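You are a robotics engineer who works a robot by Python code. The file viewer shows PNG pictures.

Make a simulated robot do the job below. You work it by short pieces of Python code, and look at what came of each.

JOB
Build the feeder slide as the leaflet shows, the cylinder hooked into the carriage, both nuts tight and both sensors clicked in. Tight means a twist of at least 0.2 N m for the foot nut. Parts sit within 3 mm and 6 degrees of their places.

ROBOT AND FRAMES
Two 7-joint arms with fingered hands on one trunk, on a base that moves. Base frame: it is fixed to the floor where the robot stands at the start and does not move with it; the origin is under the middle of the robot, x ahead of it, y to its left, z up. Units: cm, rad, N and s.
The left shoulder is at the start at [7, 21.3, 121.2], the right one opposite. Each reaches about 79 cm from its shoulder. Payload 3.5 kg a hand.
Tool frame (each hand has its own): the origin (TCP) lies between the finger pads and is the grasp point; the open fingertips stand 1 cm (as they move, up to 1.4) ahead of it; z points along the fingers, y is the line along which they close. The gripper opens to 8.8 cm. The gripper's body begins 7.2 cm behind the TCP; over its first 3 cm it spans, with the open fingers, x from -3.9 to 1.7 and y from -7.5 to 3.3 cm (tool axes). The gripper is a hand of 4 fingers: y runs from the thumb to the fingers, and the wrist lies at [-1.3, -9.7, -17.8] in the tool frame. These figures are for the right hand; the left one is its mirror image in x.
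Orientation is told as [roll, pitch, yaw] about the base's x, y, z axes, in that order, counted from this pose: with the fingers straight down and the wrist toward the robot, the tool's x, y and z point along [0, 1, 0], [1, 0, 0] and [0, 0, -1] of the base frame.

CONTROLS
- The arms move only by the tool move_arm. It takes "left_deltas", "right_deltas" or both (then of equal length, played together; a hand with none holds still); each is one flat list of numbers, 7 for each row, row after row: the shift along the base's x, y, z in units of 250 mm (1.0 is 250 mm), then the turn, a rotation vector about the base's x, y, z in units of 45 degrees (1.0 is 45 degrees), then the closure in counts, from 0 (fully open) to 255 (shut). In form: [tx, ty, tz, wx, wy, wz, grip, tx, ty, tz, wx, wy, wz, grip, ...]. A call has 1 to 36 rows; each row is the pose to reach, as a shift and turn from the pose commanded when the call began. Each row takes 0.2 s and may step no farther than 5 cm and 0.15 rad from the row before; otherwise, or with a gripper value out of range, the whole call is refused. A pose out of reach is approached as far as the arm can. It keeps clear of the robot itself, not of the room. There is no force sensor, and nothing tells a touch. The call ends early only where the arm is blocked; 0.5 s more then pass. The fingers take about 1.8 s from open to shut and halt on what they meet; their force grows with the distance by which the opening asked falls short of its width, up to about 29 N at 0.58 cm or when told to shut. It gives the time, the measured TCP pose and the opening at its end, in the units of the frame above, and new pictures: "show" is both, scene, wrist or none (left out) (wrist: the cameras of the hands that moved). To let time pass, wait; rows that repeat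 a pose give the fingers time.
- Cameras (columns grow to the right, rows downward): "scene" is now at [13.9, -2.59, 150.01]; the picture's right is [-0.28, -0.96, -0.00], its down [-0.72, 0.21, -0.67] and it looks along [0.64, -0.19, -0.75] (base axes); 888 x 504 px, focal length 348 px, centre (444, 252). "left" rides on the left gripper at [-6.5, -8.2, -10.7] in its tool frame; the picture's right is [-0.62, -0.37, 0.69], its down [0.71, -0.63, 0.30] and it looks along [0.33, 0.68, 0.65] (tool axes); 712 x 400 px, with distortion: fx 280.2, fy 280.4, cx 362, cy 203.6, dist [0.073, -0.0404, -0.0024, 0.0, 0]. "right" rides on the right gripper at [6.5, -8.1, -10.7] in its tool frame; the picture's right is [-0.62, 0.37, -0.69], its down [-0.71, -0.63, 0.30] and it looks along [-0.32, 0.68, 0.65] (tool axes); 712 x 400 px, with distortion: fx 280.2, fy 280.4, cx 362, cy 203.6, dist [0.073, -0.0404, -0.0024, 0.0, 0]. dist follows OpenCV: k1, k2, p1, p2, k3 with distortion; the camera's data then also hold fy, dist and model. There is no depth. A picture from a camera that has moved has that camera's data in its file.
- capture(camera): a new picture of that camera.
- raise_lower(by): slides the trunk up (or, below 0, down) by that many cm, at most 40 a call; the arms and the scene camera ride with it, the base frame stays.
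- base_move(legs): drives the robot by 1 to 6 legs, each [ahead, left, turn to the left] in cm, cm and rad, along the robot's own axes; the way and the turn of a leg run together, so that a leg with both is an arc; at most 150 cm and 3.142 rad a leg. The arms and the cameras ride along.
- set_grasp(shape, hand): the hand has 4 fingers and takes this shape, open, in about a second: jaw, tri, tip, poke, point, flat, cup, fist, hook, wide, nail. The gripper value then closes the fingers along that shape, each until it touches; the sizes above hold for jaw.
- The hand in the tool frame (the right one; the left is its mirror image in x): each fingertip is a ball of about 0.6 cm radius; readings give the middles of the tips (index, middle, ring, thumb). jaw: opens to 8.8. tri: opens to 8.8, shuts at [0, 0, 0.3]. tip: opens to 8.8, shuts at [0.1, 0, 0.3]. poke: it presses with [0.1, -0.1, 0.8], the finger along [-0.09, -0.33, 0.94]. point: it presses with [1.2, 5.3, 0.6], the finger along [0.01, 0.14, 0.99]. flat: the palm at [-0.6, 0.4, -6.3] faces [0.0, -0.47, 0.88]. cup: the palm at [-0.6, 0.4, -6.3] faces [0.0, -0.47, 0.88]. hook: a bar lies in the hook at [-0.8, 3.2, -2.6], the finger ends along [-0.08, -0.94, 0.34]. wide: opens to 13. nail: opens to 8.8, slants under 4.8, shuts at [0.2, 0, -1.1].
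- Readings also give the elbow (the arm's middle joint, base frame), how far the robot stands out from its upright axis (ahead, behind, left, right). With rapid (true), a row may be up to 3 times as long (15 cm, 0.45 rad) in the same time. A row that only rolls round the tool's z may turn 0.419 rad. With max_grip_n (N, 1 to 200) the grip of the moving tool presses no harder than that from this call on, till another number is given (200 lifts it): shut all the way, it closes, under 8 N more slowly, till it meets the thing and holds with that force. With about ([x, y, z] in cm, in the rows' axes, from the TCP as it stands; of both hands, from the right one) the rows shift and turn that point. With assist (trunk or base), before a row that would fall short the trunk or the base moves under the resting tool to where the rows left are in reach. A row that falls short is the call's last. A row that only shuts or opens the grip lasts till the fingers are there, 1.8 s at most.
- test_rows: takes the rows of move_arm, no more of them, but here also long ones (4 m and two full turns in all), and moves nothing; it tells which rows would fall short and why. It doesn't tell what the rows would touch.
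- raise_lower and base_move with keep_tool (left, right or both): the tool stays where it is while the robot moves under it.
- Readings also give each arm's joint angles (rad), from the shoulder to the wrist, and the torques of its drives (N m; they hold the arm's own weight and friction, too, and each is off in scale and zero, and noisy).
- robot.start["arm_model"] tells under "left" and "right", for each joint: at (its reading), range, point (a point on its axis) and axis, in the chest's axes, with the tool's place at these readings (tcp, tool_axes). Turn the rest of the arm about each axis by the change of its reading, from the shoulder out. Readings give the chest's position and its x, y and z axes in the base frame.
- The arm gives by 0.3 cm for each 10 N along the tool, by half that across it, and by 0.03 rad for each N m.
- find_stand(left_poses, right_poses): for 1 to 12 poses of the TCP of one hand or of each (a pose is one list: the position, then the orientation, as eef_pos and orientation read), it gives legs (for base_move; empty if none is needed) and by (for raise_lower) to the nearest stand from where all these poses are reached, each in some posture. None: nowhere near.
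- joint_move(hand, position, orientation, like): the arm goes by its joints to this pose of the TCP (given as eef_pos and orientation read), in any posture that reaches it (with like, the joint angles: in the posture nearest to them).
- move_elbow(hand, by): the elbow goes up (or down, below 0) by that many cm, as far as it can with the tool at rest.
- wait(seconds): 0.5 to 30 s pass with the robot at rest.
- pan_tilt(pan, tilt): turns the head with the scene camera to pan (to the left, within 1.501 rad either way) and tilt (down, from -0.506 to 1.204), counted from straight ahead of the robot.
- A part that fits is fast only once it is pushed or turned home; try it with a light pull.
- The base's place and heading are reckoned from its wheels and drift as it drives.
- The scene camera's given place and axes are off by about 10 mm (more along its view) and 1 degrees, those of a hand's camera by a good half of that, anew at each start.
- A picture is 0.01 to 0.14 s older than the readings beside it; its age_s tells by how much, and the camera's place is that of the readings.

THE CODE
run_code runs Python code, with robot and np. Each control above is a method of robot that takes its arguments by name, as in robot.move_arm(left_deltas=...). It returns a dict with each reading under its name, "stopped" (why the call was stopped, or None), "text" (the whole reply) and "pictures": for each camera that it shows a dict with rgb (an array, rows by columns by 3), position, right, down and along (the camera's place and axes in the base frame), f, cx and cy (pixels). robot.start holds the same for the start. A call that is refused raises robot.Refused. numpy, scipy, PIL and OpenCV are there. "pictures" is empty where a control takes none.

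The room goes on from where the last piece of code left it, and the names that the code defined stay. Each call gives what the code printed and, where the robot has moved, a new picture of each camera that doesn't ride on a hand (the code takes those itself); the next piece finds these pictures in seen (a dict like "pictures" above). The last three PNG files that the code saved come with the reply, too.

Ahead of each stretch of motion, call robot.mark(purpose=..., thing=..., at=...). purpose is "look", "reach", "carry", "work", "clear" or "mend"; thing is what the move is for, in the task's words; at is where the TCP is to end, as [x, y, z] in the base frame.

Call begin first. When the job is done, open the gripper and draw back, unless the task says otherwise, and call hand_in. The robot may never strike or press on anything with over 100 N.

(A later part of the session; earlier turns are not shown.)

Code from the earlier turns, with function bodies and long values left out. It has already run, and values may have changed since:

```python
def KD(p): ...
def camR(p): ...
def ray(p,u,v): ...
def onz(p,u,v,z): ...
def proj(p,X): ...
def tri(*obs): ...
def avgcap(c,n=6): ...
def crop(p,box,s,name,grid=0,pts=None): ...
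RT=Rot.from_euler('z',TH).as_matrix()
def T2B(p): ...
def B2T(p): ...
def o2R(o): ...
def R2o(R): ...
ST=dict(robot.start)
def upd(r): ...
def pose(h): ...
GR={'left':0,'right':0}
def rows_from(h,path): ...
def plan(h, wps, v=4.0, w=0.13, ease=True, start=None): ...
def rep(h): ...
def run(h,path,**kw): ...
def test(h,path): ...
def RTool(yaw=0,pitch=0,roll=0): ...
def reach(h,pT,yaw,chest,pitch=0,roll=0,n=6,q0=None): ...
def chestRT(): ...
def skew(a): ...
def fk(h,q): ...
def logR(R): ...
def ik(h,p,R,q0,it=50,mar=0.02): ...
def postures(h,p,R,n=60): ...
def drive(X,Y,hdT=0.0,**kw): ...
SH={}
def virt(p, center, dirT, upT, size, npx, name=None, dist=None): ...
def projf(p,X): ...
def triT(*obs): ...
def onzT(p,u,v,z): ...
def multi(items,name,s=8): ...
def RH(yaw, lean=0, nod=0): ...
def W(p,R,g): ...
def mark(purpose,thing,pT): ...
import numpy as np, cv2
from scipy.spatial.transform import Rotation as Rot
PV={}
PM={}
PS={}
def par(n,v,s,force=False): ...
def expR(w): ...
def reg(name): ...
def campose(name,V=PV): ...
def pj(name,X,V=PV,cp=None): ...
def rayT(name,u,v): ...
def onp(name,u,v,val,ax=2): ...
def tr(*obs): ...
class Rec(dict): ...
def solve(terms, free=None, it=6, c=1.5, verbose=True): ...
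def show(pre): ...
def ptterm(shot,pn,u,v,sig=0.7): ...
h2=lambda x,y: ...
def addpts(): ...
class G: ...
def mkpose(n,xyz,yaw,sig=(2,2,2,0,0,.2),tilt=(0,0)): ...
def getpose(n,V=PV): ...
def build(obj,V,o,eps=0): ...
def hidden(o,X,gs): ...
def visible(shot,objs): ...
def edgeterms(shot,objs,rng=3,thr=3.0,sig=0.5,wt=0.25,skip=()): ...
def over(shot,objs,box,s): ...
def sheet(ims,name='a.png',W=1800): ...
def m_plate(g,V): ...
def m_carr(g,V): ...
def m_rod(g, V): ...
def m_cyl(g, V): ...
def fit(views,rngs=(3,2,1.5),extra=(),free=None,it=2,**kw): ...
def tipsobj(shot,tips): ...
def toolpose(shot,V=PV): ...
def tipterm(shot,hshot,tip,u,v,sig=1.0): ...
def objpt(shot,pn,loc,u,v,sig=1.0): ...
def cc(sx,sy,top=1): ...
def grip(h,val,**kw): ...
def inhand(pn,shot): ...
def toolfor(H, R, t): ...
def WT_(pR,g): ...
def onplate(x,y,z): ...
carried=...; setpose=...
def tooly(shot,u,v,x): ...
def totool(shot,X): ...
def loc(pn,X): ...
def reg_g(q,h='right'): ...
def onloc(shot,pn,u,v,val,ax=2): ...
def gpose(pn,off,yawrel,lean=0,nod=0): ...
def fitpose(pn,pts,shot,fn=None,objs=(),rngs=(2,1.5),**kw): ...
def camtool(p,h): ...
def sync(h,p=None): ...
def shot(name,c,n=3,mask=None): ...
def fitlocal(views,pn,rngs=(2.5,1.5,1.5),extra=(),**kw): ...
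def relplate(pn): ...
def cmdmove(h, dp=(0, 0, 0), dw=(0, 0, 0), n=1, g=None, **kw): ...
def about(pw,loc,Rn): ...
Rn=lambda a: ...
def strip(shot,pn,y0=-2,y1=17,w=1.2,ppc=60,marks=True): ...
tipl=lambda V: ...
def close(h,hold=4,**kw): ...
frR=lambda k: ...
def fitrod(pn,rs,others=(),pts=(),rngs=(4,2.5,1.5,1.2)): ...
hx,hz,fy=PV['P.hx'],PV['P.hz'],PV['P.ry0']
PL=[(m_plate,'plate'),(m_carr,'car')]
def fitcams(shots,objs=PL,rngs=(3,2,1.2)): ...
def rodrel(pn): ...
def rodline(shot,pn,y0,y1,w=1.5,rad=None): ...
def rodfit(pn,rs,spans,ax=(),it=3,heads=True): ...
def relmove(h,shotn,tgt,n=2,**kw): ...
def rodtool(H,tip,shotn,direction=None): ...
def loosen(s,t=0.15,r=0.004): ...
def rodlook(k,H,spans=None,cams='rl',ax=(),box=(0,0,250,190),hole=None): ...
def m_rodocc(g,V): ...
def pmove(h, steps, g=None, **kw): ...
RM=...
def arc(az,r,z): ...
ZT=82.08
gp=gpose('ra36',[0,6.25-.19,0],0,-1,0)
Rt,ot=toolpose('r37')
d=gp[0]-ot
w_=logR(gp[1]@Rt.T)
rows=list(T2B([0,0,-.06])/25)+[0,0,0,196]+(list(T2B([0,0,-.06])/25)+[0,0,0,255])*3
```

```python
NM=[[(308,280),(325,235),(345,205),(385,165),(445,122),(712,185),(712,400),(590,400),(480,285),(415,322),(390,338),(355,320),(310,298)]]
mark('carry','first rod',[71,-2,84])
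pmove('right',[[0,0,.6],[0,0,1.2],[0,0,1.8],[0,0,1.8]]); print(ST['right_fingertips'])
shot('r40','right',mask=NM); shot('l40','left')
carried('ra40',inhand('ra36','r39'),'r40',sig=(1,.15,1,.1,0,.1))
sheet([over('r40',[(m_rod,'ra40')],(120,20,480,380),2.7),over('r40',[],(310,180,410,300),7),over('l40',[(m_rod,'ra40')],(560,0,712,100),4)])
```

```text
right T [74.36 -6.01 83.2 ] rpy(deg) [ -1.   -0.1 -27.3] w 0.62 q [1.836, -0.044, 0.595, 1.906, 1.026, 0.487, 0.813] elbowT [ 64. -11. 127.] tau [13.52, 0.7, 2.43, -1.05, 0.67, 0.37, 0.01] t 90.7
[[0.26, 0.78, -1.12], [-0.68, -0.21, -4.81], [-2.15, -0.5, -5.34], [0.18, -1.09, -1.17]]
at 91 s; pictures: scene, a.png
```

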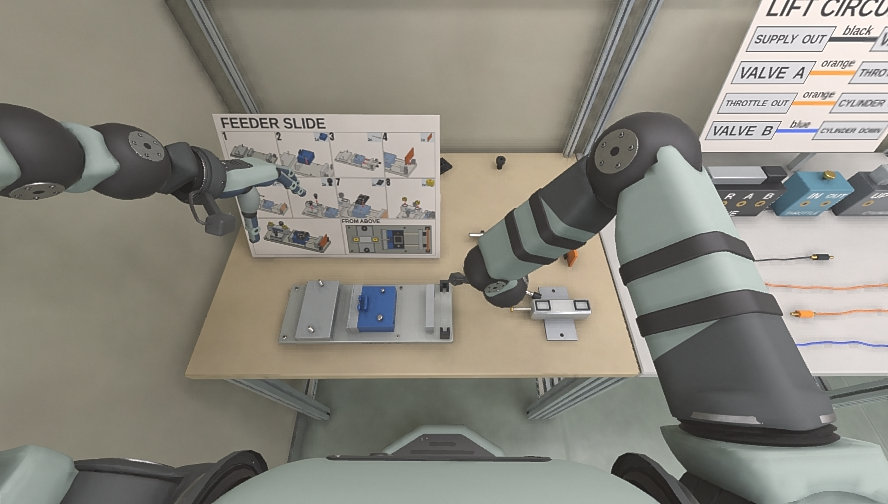

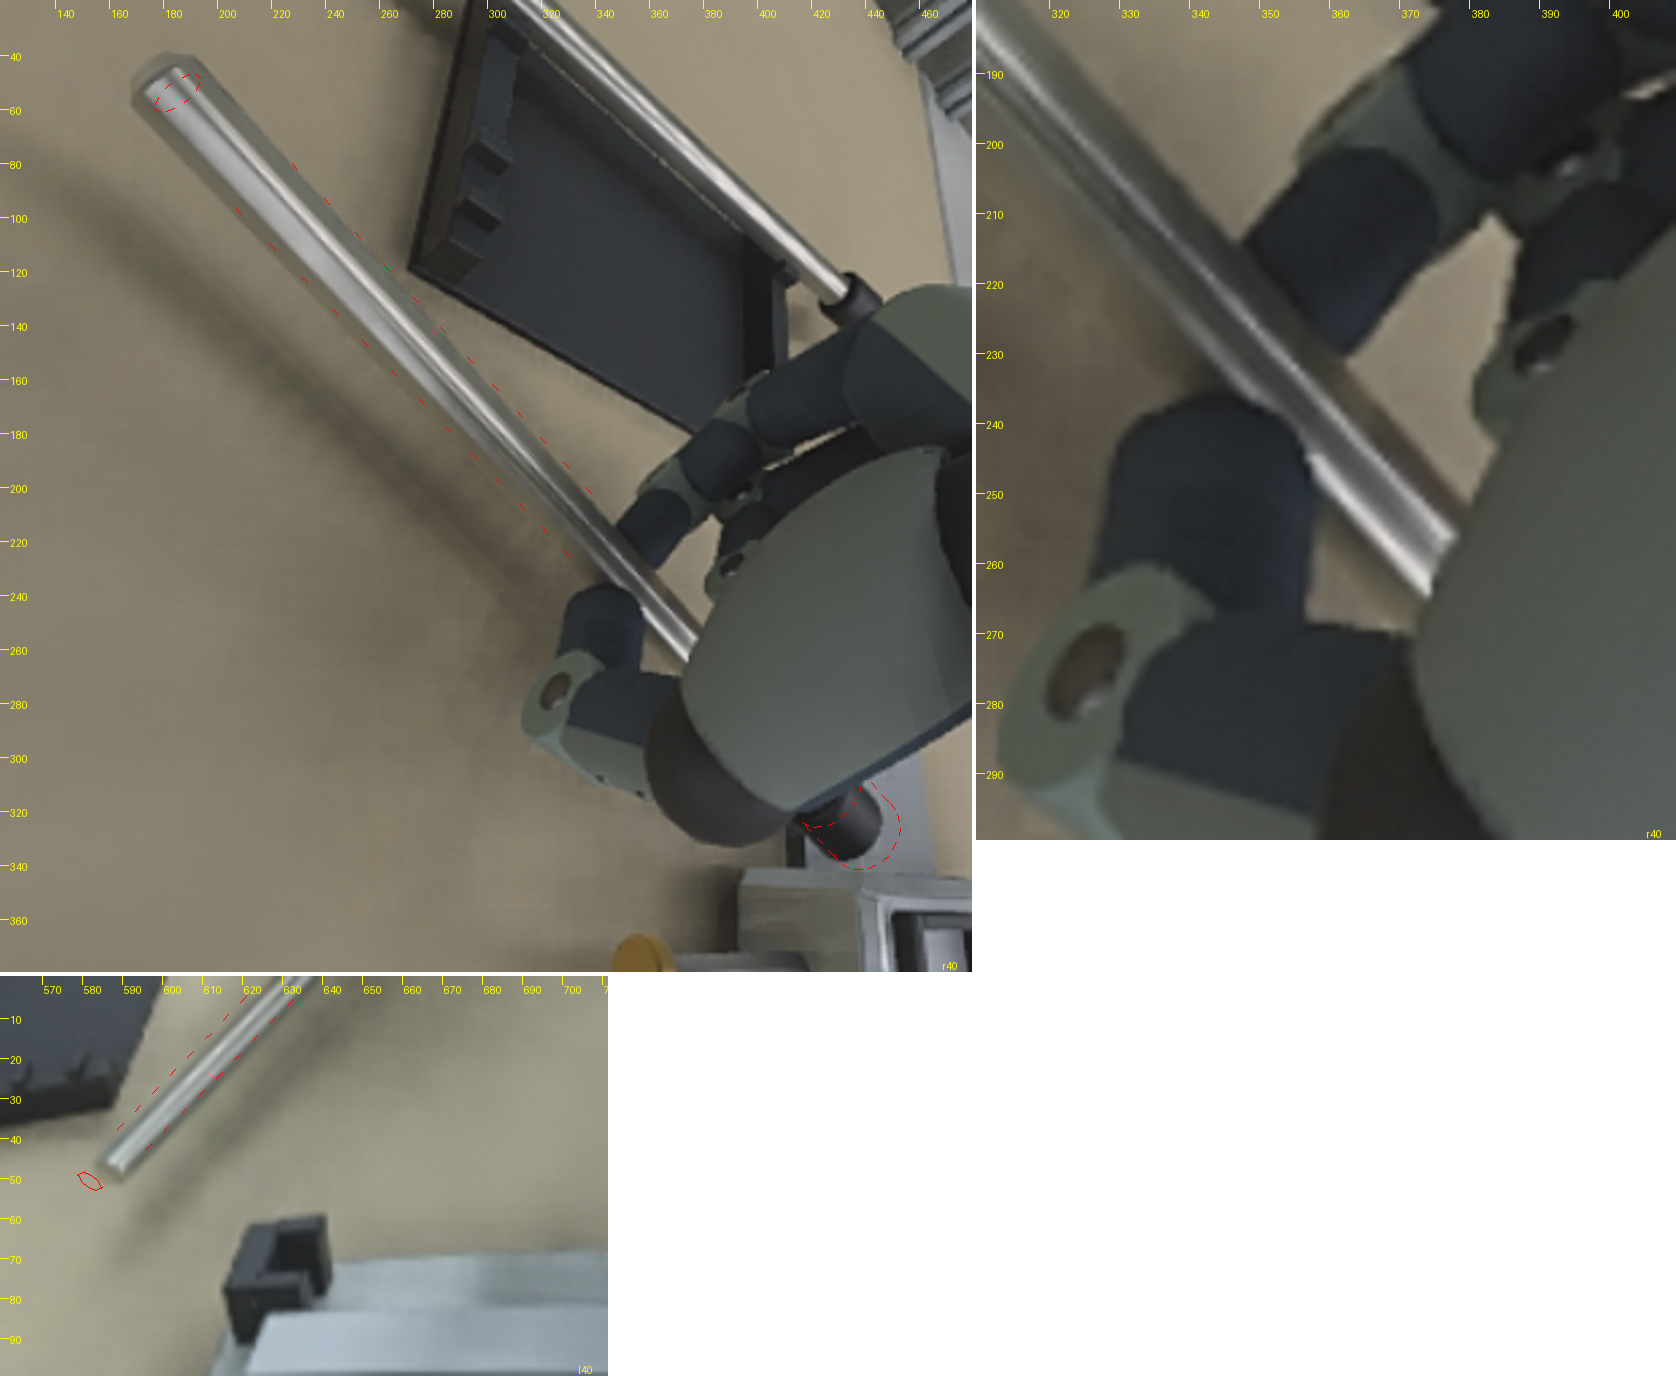

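```python
PV['l40.t0']=0; reg('l40'); fitcams(['l40'])
Hr=rodfit('ra40','r40',dict(r40=(7.5,15.2),l40=(9,15.2)),ax=[('l40',15.7,587,48)])
e=rodtool(Hr,[hx,fy-1.5,hz+.1],'r40'); print(e[0],np.degrees(R2o(e[1])))
p,R=pose('right'); pT=B2T(p); Rm=Rot.from_matrix([RT.T@R,e[1]]).mean().as_matrix()
path=plan('right',[(T2B(pT+[0,0.3,2.6]),R,255),WT_((np.array([72.6,-3.8,87.0]),Rm),255),WT_((e[0]+[0,-.3,2.4],e[1]),255),WT_(e,255)],v=1.6,w=0.07)
r=robot.test_rows(right_deltas=rows_from('right',path)); print(r['text'],len(path))
if 'fall short' not in r['text']:
    run('right',path); print(ST['right_fingertips'])
    RM=NM
    Hr=rodlook(41,Hr,box=(40,0,480,380),spans=dict(r=(7.5,15.2),l=(8,14.8)))
```

```text
n 229 median|r| 0.64 rms 1.1
n 227 median|r| 0.64 rms 0.95
n 221 median|r| 0.6 rms 0.88
{'r40': [0.2, 0.0, 0.0, -0.0, 0.54], 'l40': [0.14, 0.06, -0.01, -0.0, 0.72]} [array([0., 0.]), array([-0.4,  0.1]), array([0.2, 0. ])]
ra40.x=71.48(0.03) ra40.y=-11.44(0.12) ra40.z=84.31(0.08) ra40.rx=0.0422(0.0100) ra40.ry=0.0004(0.0000) ra40.a=-0.4385(0.0084)
axis in tool [ 0.9975 -0.0373 -0.0601] shoulder [-6.16 -0.07 -1.  ] tip [ 9.5  -0.65 -1.95]
shoulder [  3.09 -32.95   0.78] tip [  9.9  -18.82   1.44]
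[71.20334862 -2.32737019 83.96522334] [-3.42160843 -0.77481295 -1.50683928]
every row is in reach
right fingertips at the last pose, as now bent (base frame): [[67.1, -26.1, 85.1], [65.8, -26.5, 88.9], [65.0, -27.6, 89.5], [65.3, -25.5, 85.2]] 12
right T [71.22 -2.26 84.05] rpy(deg) [-3.2 -0.4 -1.4] w 0.51 q [1.89, -0.054, 0.592, 2.082, 0.878, 0.703, 0.468] elbowT [ 64. -11. 128.] tau [12.52, 0.4, 2.06, -0.01, 0.46, 0.67, 0.08] t 93.4
[[0.34, 0.63, -0.94], [-0.68, -0.21, -4.81], [-2.13, -0.37, -5.44], [0.18, -1.09, -1.17]]
n 244 median|r| 0.69 rms 1.47
n 244 median|r| 0.65 rms 1.01
n 239 median|r| 0.62 rms 0.92
r41.t0=-0.00(0.09) r41.r0=-0.0003(0.0039) r41.t1=-0.07(0.02) r41.r1=-0.0000(0.0039) r41.t2=0.03(0.07) r41.r2=0.0016(0.0027)
{'r41': [-0.12, 0.2, -0.02, 0.0, 0.47], 'l41': [-0.1, -0.02, 0.02, -0.01, 0.55]} [array([ 1.3, -0.5]), array([-1.1,  0.5])]
ra41.x=70.77(0.04) ra41.y=-8.55(0.08) ra41.z=85.15(0.06) ra41.rx=0.0273(0.0046) ra41.ry=-0.0031(0.0000) ra41.a=-0.0371(0.0039)
axis in tool [ 0.9965  0.0145 -0.0823] shoulder [-6.21 -0.23 -0.58] tip [ 9.43 -0.   -1.88]
shoulder [  2.41 -30.05   1.62] tip [  3.16 -14.37   2.05]
at 93 s; pictures: scene, a.png
```

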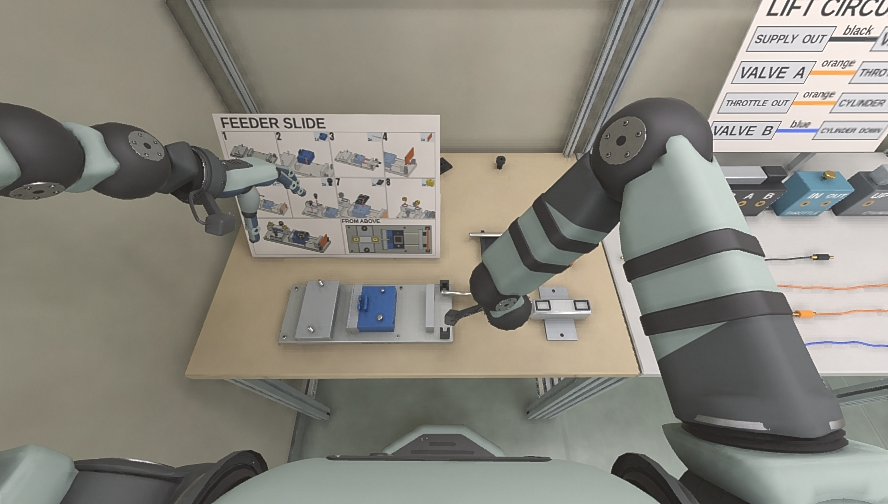

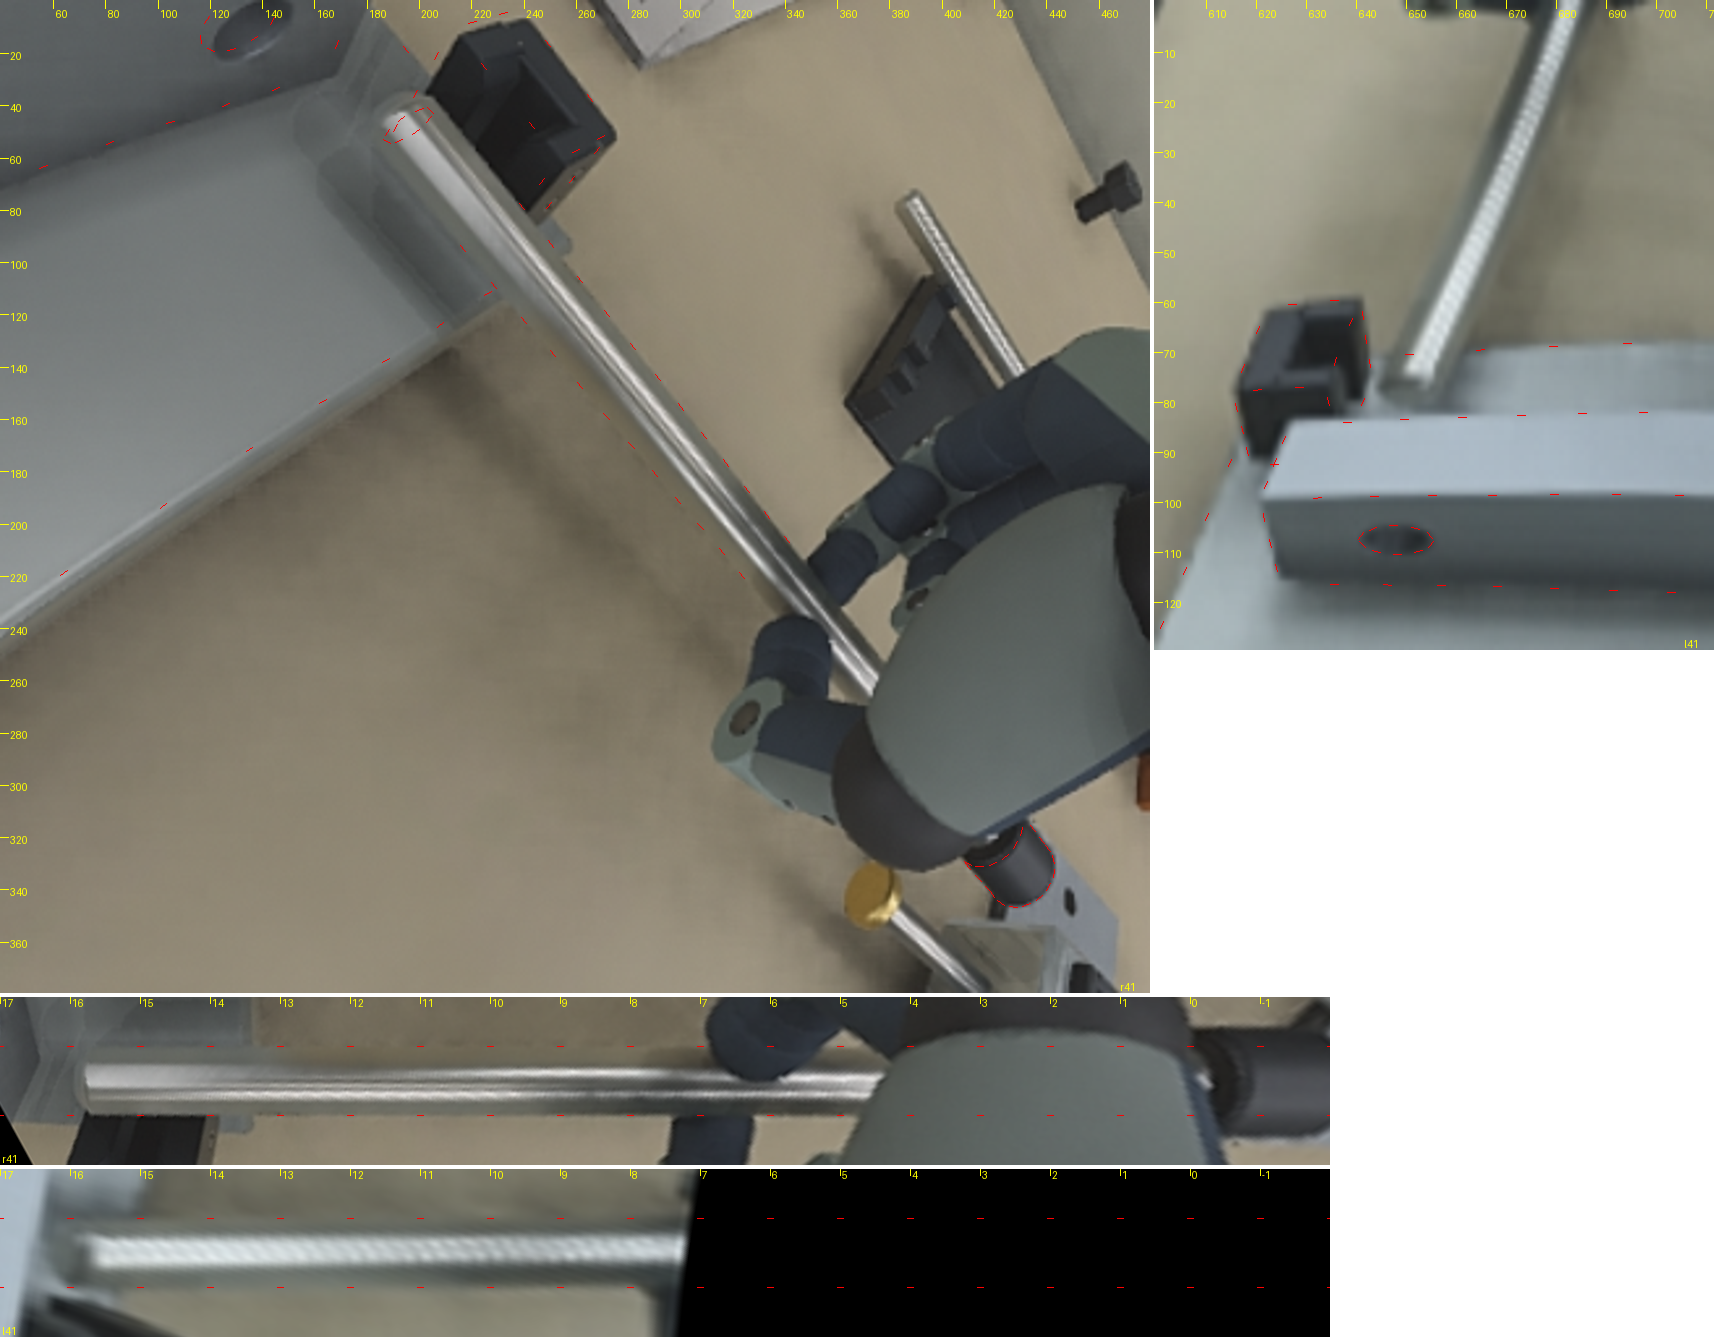

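```python
def coarse(shot,objs,free,R_=9,skip=(),only=None):
    img=cv2.GaussianBlur(SH[shot]['rgb'].astype(np.float32),(0,0),1.0); gx=cv2.Sobel(img,cv2.CV_32F,1,0)/8; gy=cv2.Sobel(img,cv2.CV_32F,0,1)/8
    sh=np.arange(-R_,R_+.1,.5); DU,DV=np.meshgrid(sh,sh); S=0; info=[]
    for k,(ob,(uv,T,ok,L)) in enumerate(zip(objs,visible(shot,objs))):
        if only is not None and k not in only: continue
        I=np.array([i for i in np.where(ok)[0] if L[i] not in skip and L[i]!='draw'],int)
        if not len(I): continue
        N=np.stack([-T[I,1],T[I,0]],1); U=(uv[I,0,None]+DU.ravel()).astype(np.float32); Vv=(uv[I,1,None]+DV.ravel()).astype(np.float32)
        g=np.linalg.norm(cv2.remap(gx,U,Vv,cv2.INTER_LINEAR)*N[:,0,None,None]+cv2.remap(gy,U,Vv,cv2.INTER_LINEAR)*N[:,1,None,None],axis=2)
        S=S+(g/(g+4)).sum(0); info.append((ob,I,uv[I]))
    j=np.argmax(S); d=np.array([DU.ravel()[j],DV.ravel()[j]]); T=[]
    for ob,I,uv in info:
        def f(V,ob=ob,I=I,tg=uv+d):
            cp=campose(shot,V); return (pj(shot,build(ob,V,cp[0]).pts()[I],cp=cp)-tg).ravel()/3
        T.append(f)
    solve(T,free=free,it=2,c=100,verbose=False); return d
def register(shot,objs,t=0.1,r=0.002,rngs=(2.5,1.5)):
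    loosen(shot,t,r)
    for i in range(3): PV[f'{shot}.t{i}']=PV[f'{shot}.r{i}']=0
    fr=lambda k:k.startswith(shot+'.'); d=coarse(shot,objs,fr)
    for rg in rngs: solve(edgeterms(shot,objs,rg),free=fr,it=2,verbose=False)
    print(shot,'shift',d,np.round([PV[f'{shot}.t{i}'] for i in range(3)],2),np.round([PV[f'{shot}.r{i}'] for i in range(3)],4))
def rodlook(k,H,spans=None,cams='rl',ax=(),box=(0,0,250,190),take=True,extra=[]):
    names=[f'{c}{k}' for c in cams]
    for c,cam,m in (('r','right',RM),('l','left',SH['l25']['mask']),('s','scene',SH['s25']['mask'])):
        if c in cams and take: shot(f'{c}{k}',cam,mask=m)
    carried(f'ra{k}',H,f'r{k}',sig=(.5,.12,.5,.1,0,.1))
    for s in names: register(s,PL+extra+[(m_rodocc,f'ra{k}')],t=.1 if s[0]=='r' else .05)
    carried(f'ra{k}',H,f'r{k}',sig=(.5,.12,.5,.1,0,.1))
    spans=spans or dict(r=(7.5,15.2),l=(8.5,14.3),s=(8.8,14.5))
    H=rodfit(f'ra{k}',f'r{k}',{f'{c}{k}':spans[c] for c in cams if c in spans},ax=ax)
    sheet([over(f'r{k}',PL+[(m_rod,f'ra{k}')],box,900/(box[2]-box[0])),over(f'l{k}',PL,(600,0,712,130),5)]+[strip(s,f'ra{k}',ppc=70) for s in names]); return H
Hr=rodlook(41,Hr,box=(80,0,300,150),spans=dict(r=(7.5,15.2),l=(8,14.8)),take=False)
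```

```text
r41 shift [1.5 1. ] [-0.03  0.05 -0.  ] [-0.0005 -0.0001 -0.0002]
l41 shift [1.  0.5] [ 0.04 -0.02  0.  ] [ 0.0005 -0.0022  0.0006]
{'r41': [-0.12, 0.2, -0.02, 0.0, 0.47], 'l41': [-0.08, 0.0, 0.04, -0.01, 0.55]} [array([ 1.7, -0.6]), array([-1.4,  0.6])]
ra41.x=70.79(0.04) ra41.y=-8.53(0.08) ra41.z=85.06(0.06) ra41.rx=0.0293(0.0046) ra41.ry=-0.0032(0.0000) ra41.a=-0.0372(0.0039)
axis in tool [ 0.9963  0.0127 -0.0846] shoulder [-6.31 -0.18 -0.52] tip [ 9.33  0.02 -1.85]
shoulder [  2.42 -30.03   1.53] tip [  3.18 -14.35   1.99]
at 93 s; pictures: a.png
```

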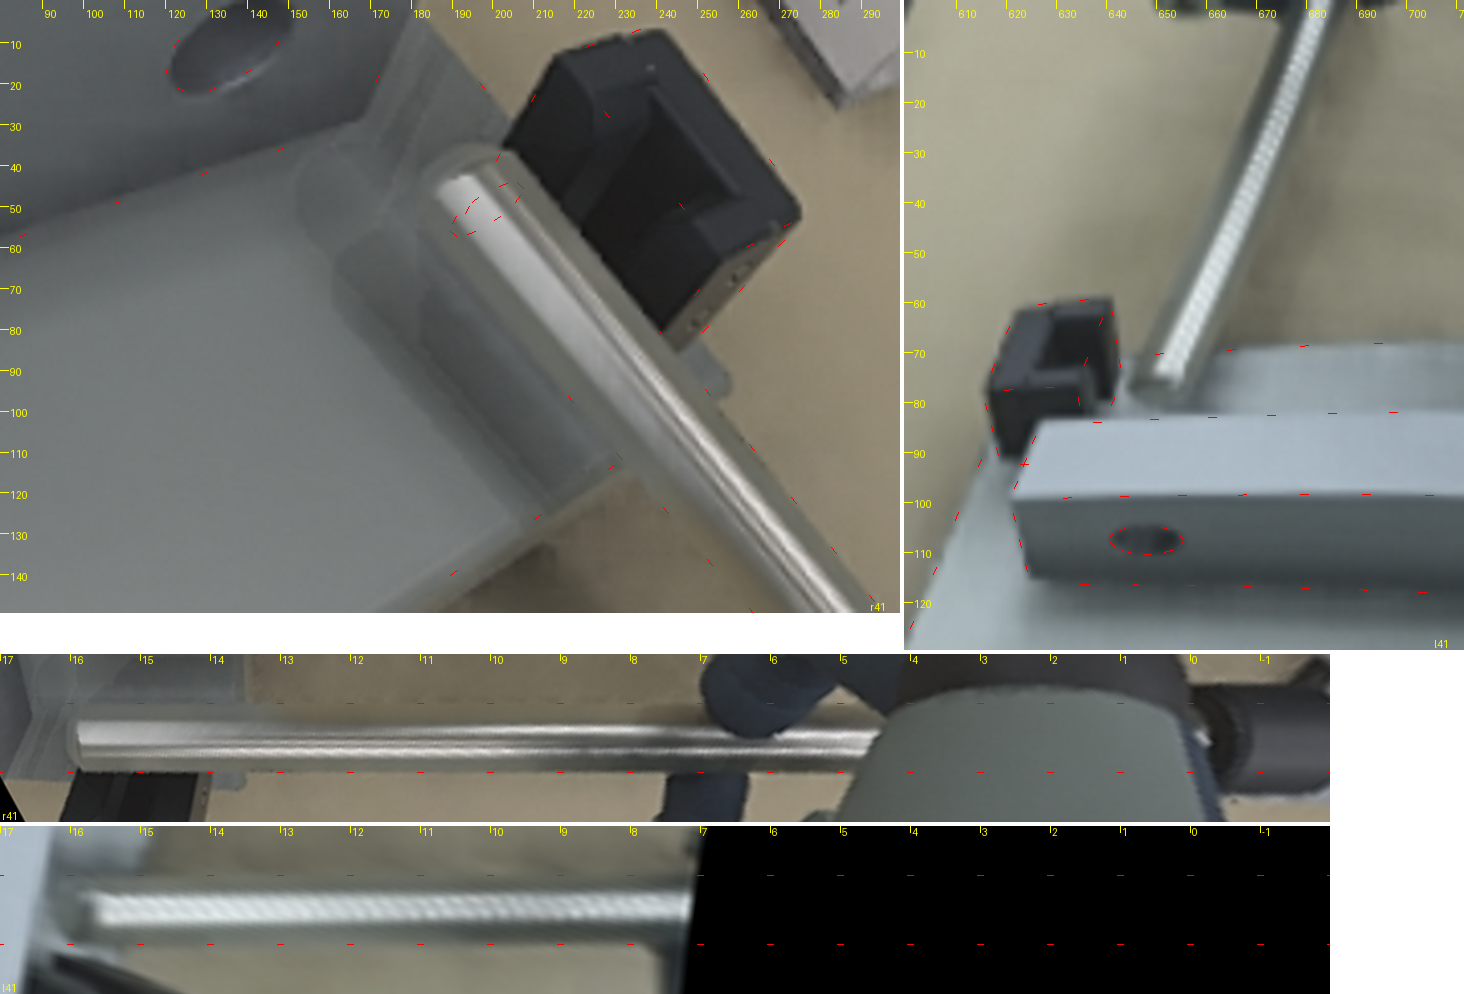

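```python
e=rodtool(Hr,[hx,fy-0.6,hz],'r41')
relmove('right','r41',e,n=3); print(ST['right_fingertips'])
Hr=rodlook(42,Hr,box=(100,0,280,130),spans=dict(r=(7.5,15.2),l=(8,14.3)))
```

```text
right T [70.96 -1.28 84.03] rpy(deg) [-5.  -0.7  1.2] w 0.51 q [1.883, -0.096, 0.602, 2.065, 0.897, 0.693, 0.456] elbowT [ 64. -10. 128.] tau [12.0, 1.15, 2.1, -0.33, 0.45, 0.67, 0.04] t 94.5
[[0.34, 0.63, -0.94], [-0.68, -0.21, -4.81], [-2.13, -0.37, -5.44], [0.31, -1.05, -1.18]]
r42 shift [-3. -2.] [-0.   -0.1   0.07] [-0.0006 -0.0004  0.0017]
l42 shift [1.  0.5] [ 0.03 -0.01  0.  ] [ 0.0007 -0.0021  0.0007]
{'r42': [-0.12, 0.2, -0.01, 0.01, 0.6], 'l42': [-0.08, 0.04, 0.05, -0.02, 0.54]} [array([ 0.8, -0.3]), array([-1.8,  0.8])]
ra42.x=70.94(0.05) ra42.y=-7.76(0.08) ra42.z=85.16(0.05) ra42.rx=-0.0076(0.0045) ra42.ry=-0.0084(0.0000) ra42.a=0.0096(0.0039)
axis in tool [ 0.9968  0.0124 -0.0793] shoulder [-6.45 -0.14 -0.5 ] tip [ 9.2   0.05 -1.74]
shoulder [  2.58 -29.26   1.62] tip [  2.6  -13.56   1.5 ]
at 94 s; pictures: scene, a.png
```

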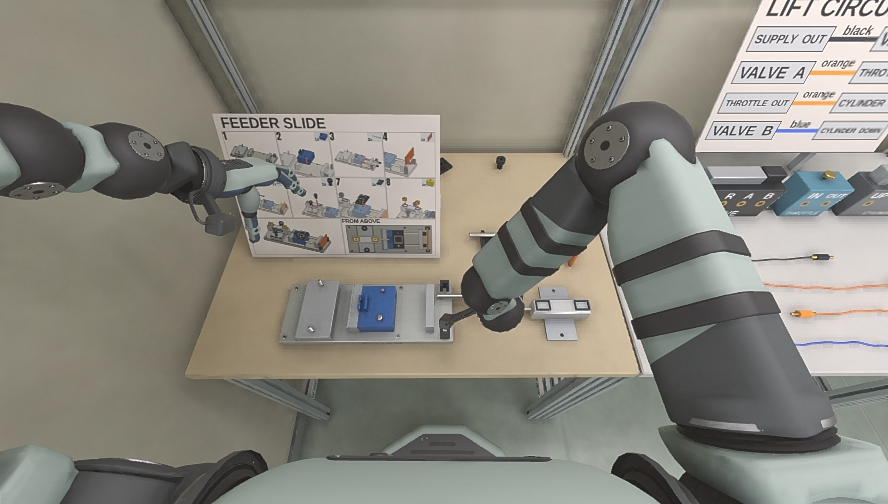

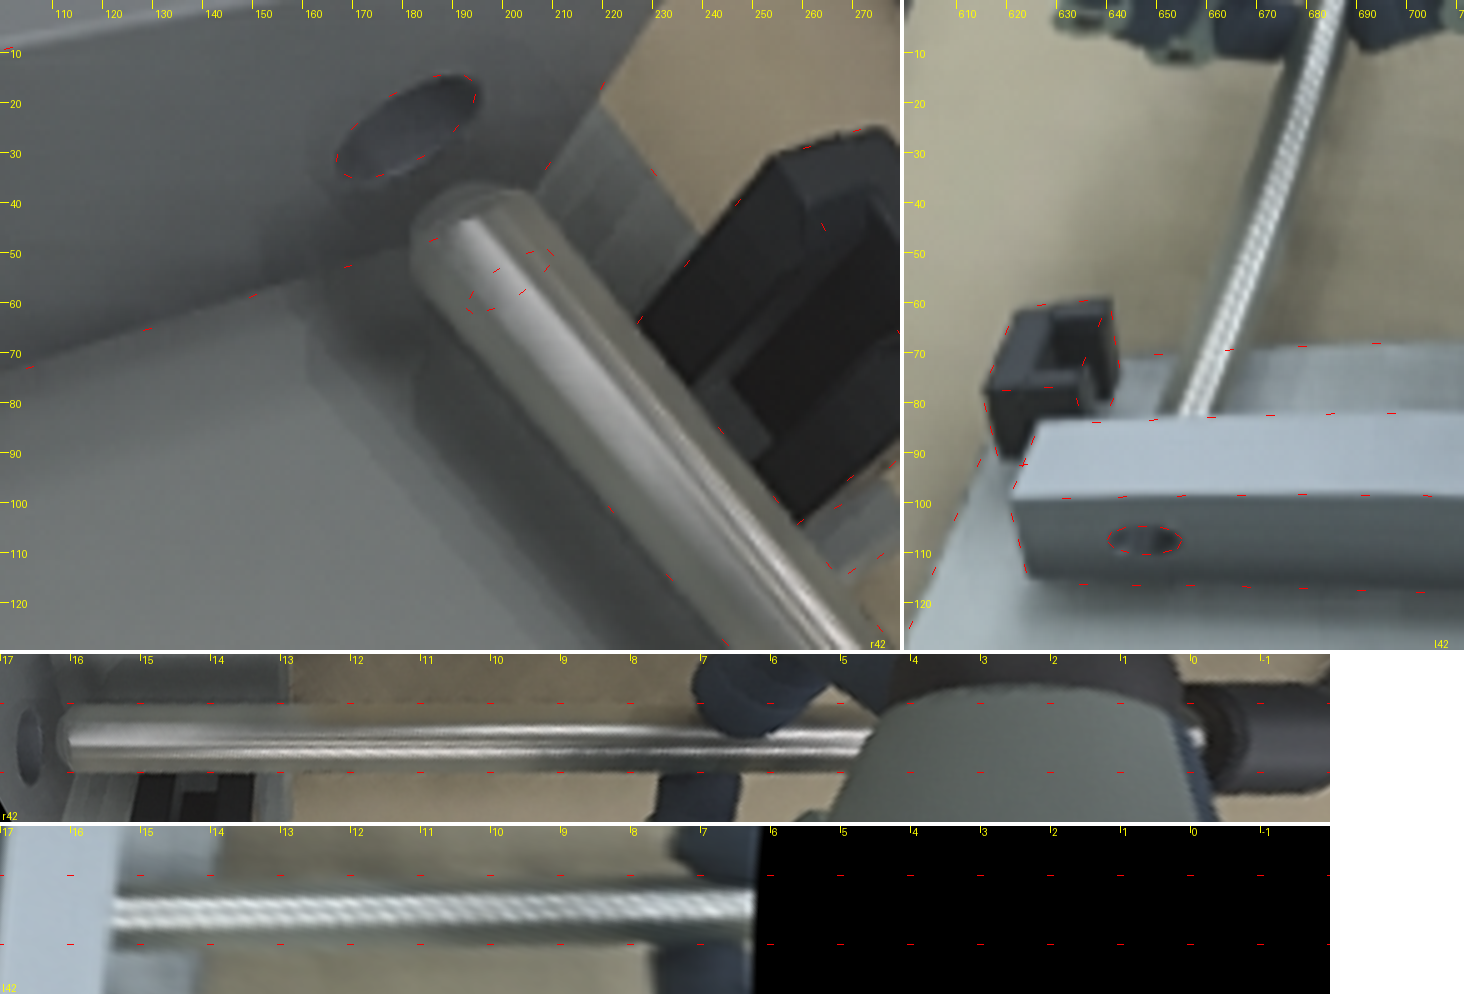

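```python
PS['ra42.y']=.5
Hr=rodfit('ra42','r42',dict(r42=(7.5,15.2),l42=(8,14.3)),ax=[('r42',15.7,193.3,45.5)],heads=False)
e=rodtool(Hr,[hx,fy-0.2,hz],'r42')
relmove('right','r42',e,n=2); print(ST['right_fingertips'])
def rodlook(k,H,spans=None,cams='rl',tip=None,box=(0,0,250,190),take=True,extra=[],heads=False):
    names=[f'{c}{k}' for c in cams]
    for c,cam,m in (('r','right',RM),('l','left',SH['l25']['mask']),('s','scene',SH['s25']['mask'])):
        if c in cams and take: shot(f'{c}{k}',cam,mask=m)
    carried(f'ra{k}',H,f'r{k}',sig=(.5,.05,.5,.1,0,.1))
    for s in names: register(s,PL+extra+[(m_rodocc,f'ra{k}')],t=.1 if s[0]=='r' else .05)
    carried(f'ra{k}',H,f'r{k}',sig=(.5,.05 if tip is None else .5,.5,.1,0,.1))
    spans=spans or dict(r=(7.5,15.2),l=(8,14.),s=(8.8,14.5))
    H=rodfit(f'ra{k}',f'r{k}',{f'{c}{k}':spans[c] for c in cams if c in spans},ax=[] if tip is None else [(f'r{k}',15.7,*tip)],heads=heads)
    sheet([over(f'r{k}',PL+[(m_rod,f'ra{k}')],box,900/(box[2]-box[0])),over(f'l{k}',PL,(600,0,712,130),5)]+[strip(s,f'ra{k}',ppc=70) for s in names]); return H
Hr=rodlook(43,Hr,box=(130,0,270,110))
```

```text
{'r42': [-0.08, 0.18, 0.01, -0.01, 0.61], 'l42': [-0.1, -0.02, 0.02, -0.05, 0.53]} [array([-0.2,  0.2]), array([0. , 0.1]), array([-0.1,  0. ])]
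ra42.x=71.02(0.09) ra42.y=-7.49(0.03) ra42.z=85.03(0.11) ra42.rx=0.0003(0.0088) ra42.ry=-0.0084(0.0000) ra42.a=0.0148(0.0070)
axis in tool [ 0.9962  0.0072 -0.0872] shoulder [-6.17 -0.05 -0.39] tip [ 9.46  0.06 -1.76]
shoulder [  2.67 -29.     1.49] tip [  2.61 -13.3    1.5 ]
right T [70.87 -0.95 84.4 ] rpy(deg) [-4.9 -0.7  1.1] w 0.5 q [1.888, -0.106, 0.614, 2.066, 0.909, 0.684, 0.471] elbowT [ 64. -10. 128.] tau [12.88, 0.59, 2.09, -0.2, 0.58, 0.51, 0.08] t 95.2
[[0.34, 0.63, -0.94], [-0.68, -0.21, -4.81], [-2.13, -0.37, -5.44], [0.24, -1.14, -1.18]]
r43 shift [ 1. -4.] [-0.03 -0.06 -0.09] [-0.0012 -0.0003  0.0008]
l43 shift [1. 1.] [ 0.03 -0.03 -0.  ] [ 0.0005 -0.0023  0.0007]
{'r43': [-0.08, 0.18, 0.02, -0.02, 0.59], 'l43': [-0.08, -0.04, 0.01, 0.01, 0.62]} [array([ 0., -0.]), array([-0.,  0.])]
ra43.x=70.91(0.09) ra43.y=-7.13(0.05) ra43.z=85.18(0.11) ra43.rx=0.0040(0.0092) ra43.ry=-0.0085(0.0000) ra43.a=0.0222(0.0073)
axis in tool [ 0.9959 -0.0017 -0.0903] shoulder [-6.17 -0.04 -0.33] tip [ 9.47 -0.07 -1.75]
shoulder [  2.57 -28.63   1.65] tip [  2.39 -12.93   1.71]
at 95 s; pictures: scene, a.png
```

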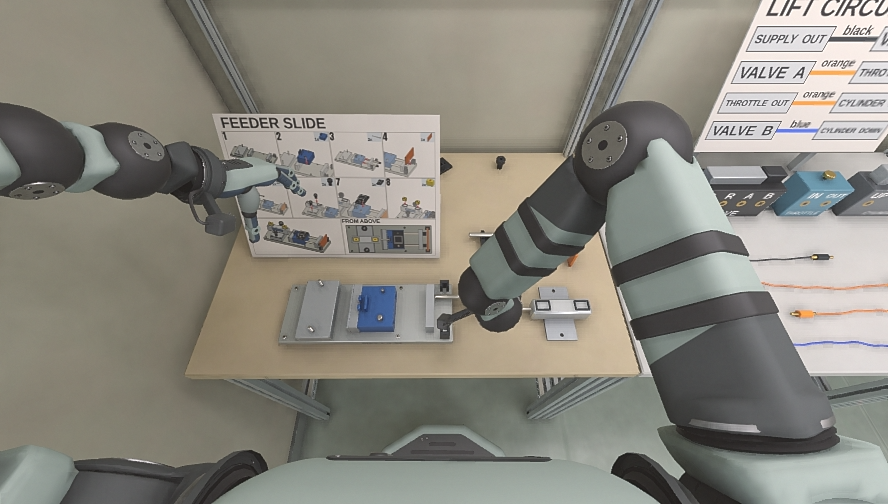

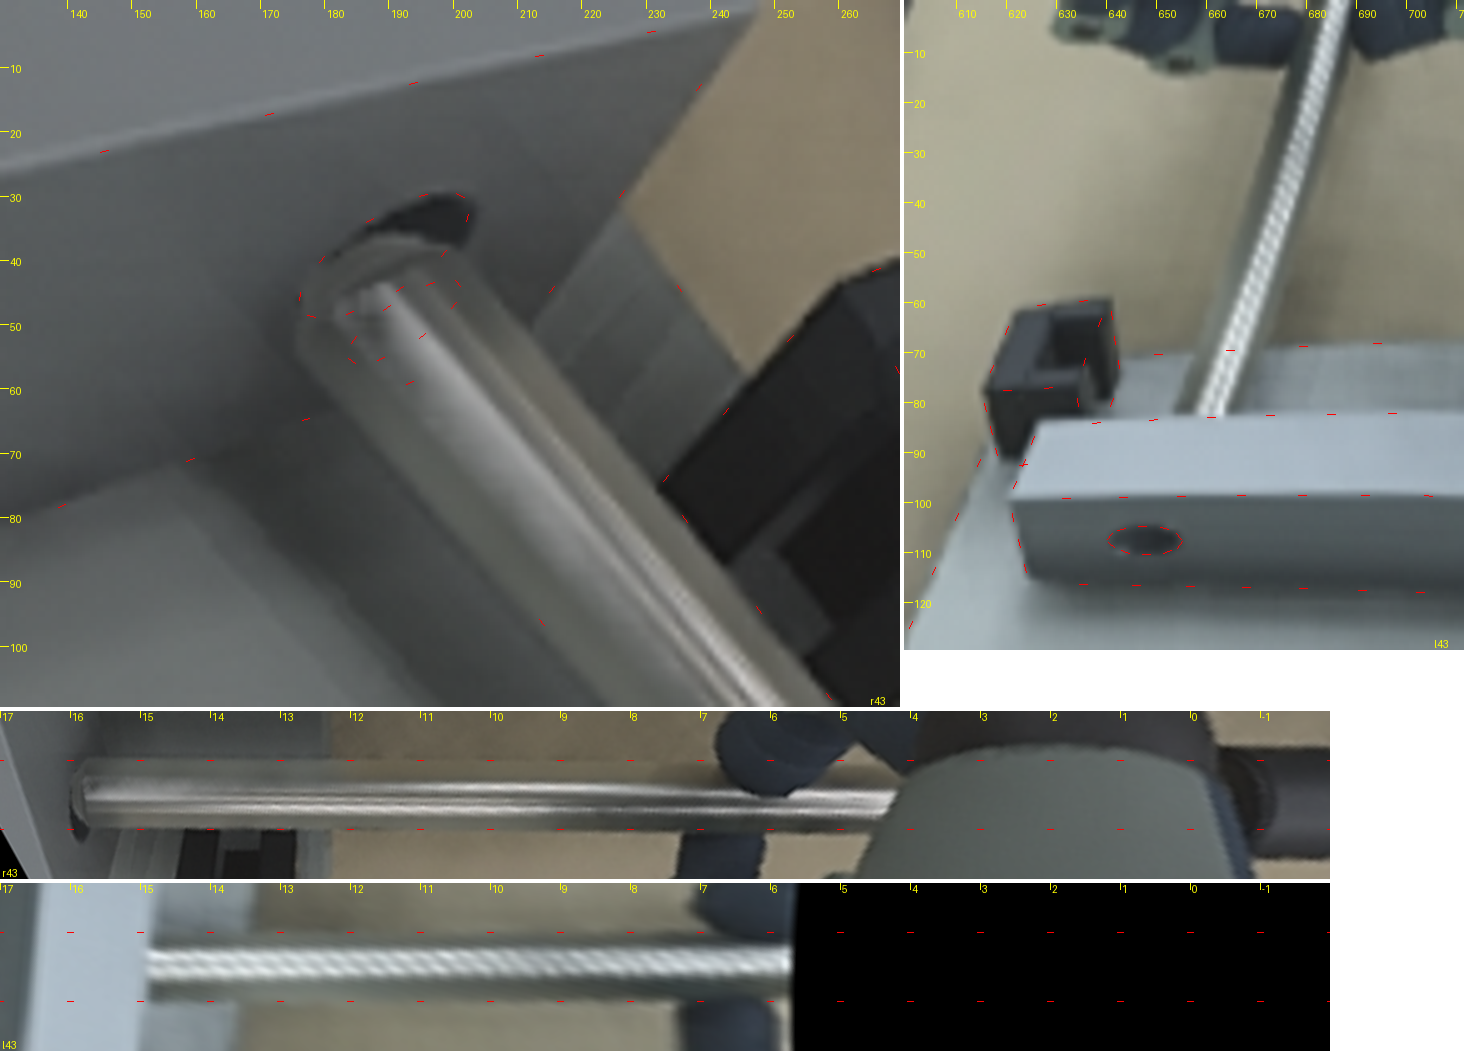

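```python
pmove('right',[[0.18,0,0]])
Hr=rodlook(44,Hr,box=(130,0,270,110))
```

```text
right T [71.22 -0.92 84.26] rpy(deg) [-4.9 -0.7  1.1] w 0.5 q [1.89, -0.103, 0.613, 2.059, 0.904, 0.681, 0.459] elbowT [ 64. -10. 128.] tau [12.97, 1.03, 2.11, -0.53, 0.42, 0.5, 0.01] t 95.7
r44 shift [ 1.5 -1.5] [-0.09 -0.   -0.04] [-0.0004 -0.0008 -0.    ]
l44 shift [1. 1.] [ 0.03 -0.02  0.01] [ 0.0005 -0.0022  0.0007]
{'r44': [-0.1, 0.2, -0.0, 0.0, 0.61], 'l44': [-0.08, -0.08, -0.01, -0.0, 0.59]} [array([-0.,  0.]), array([ 0.1, -0. ])]
ra44.x=71.07(0.09) ra44.y=-7.04(0.05) ra44.z=85.22(0.11) ra44.rx=0.0071(0.0092) ra44.ry=-0.0095(0.0000) ra44.a=0.0228(0.0073)
axis in tool [ 0.9956 -0.0041 -0.0932] shoulder [-6.18 -0.16 -0.47] tip [ 9.45 -0.22 -1.93]
shoulder [  2.73 -28.55   1.69] tip [  2.54 -12.85   1.8 ]
at 96 s; pictures: scene, a.png
```

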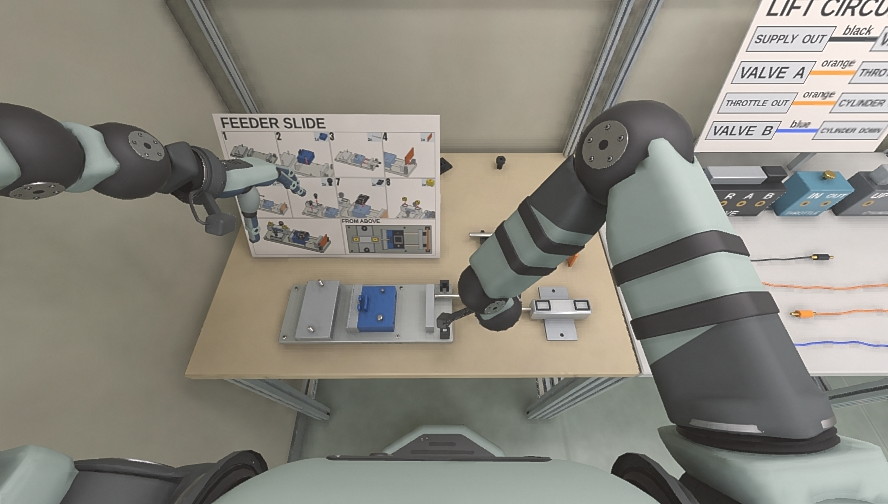

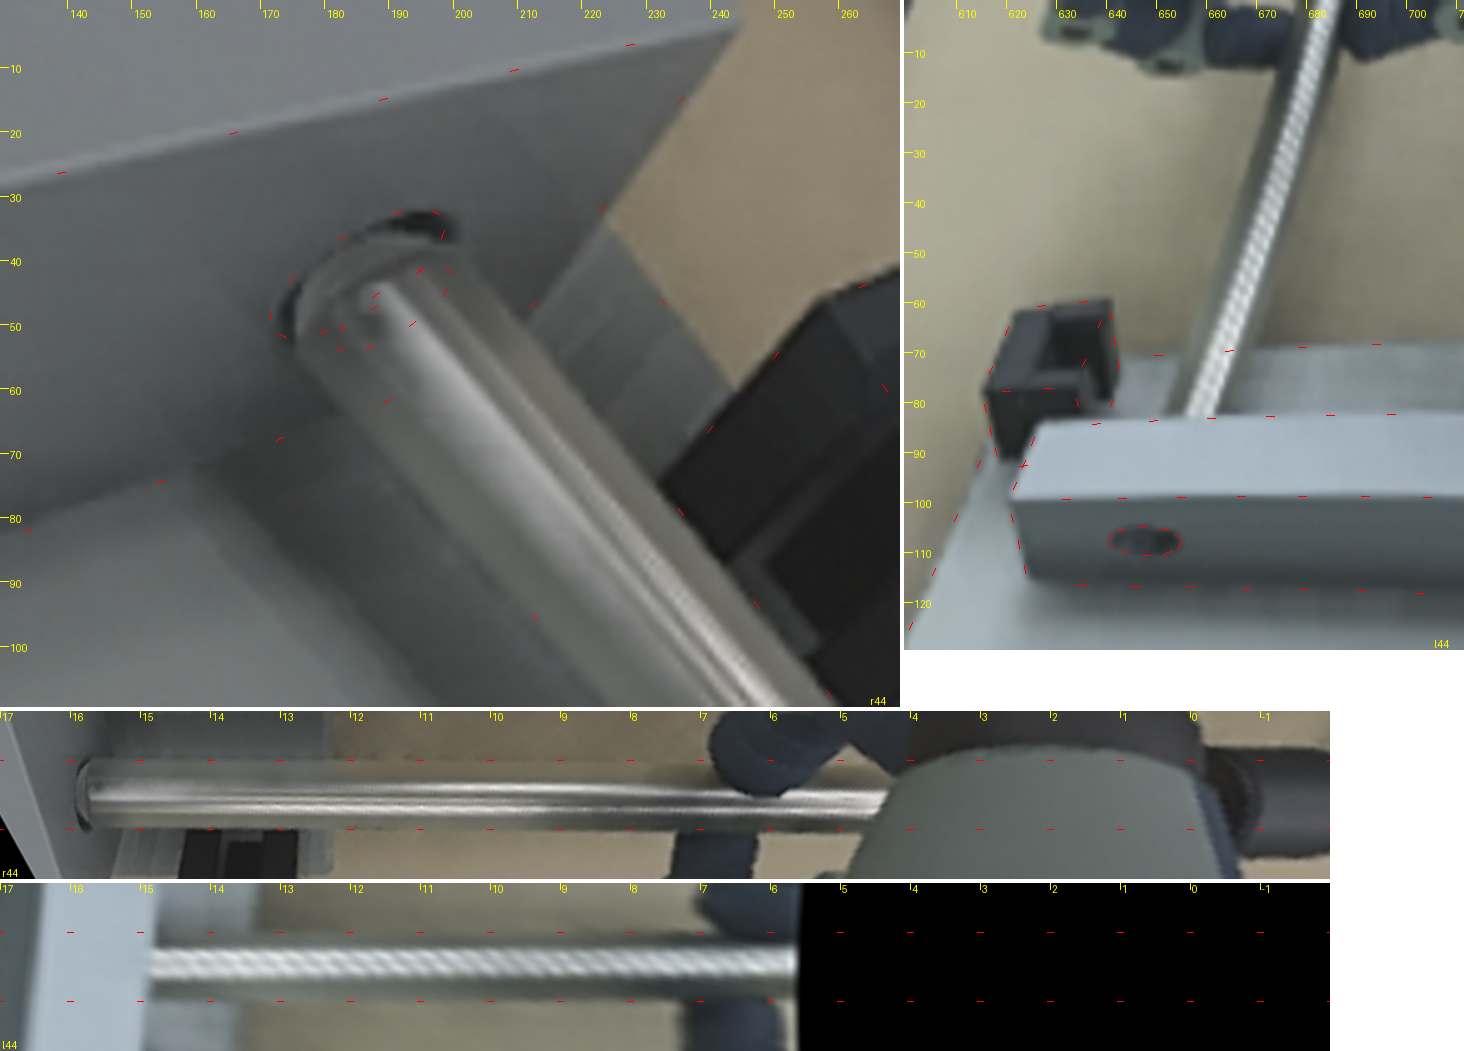

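```python
import inspect
shot('r45','right',mask=RM); shot('s45','scene',mask=SH['s25']['mask']); shot('l45','left',mask=SH['l25']['mask'])
from PIL import Image
def big(s,box=None,k=2):
    im=Image.fromarray(np.clip(SH[s]['rgb'],0,255).astype(np.uint8))
    if box: im=im.crop(box)
    return im.resize((int(im.width*k),int(im.height*k)),Image.BICUBIC)
big('r45',k=2.4).save('a.png'); big('s45',k=2).save('b.png'); big('l45',k=2.4).save('c.png')
print({k:v for k,v in ST.items() if 'right' in k})
```

```text
{'right_eef_pos': array([ 66.75683653, -24.82052097,  84.26262118]), 'right_orientation': array([-0.08575086, -0.0124058 , -0.32429245]), 'right_gripper_width': 0.5, 'right_shape': 'nail', 'right_fingertips': [[0.34, 0.63, -0.94], [-0.68, -0.21, -4.81], [-2.13, -0.37, -5.44], [0.24, -1.14, -1.18]], 'right_joint angles': [1.89, -0.103, 0.613, 2.059, 0.904, 0.681, 0.459], 'right_joint torques': [12.97, 1.03, 2.11, -0.53, 0.42, 0.5, 0.01], 'right_elbow': [56.83, -30.6, 128.08], "right joints allow a turn about the tool's z of": [1.571, -3.316]}
at 96 s; pictures: a.png, b.png, c.png
```

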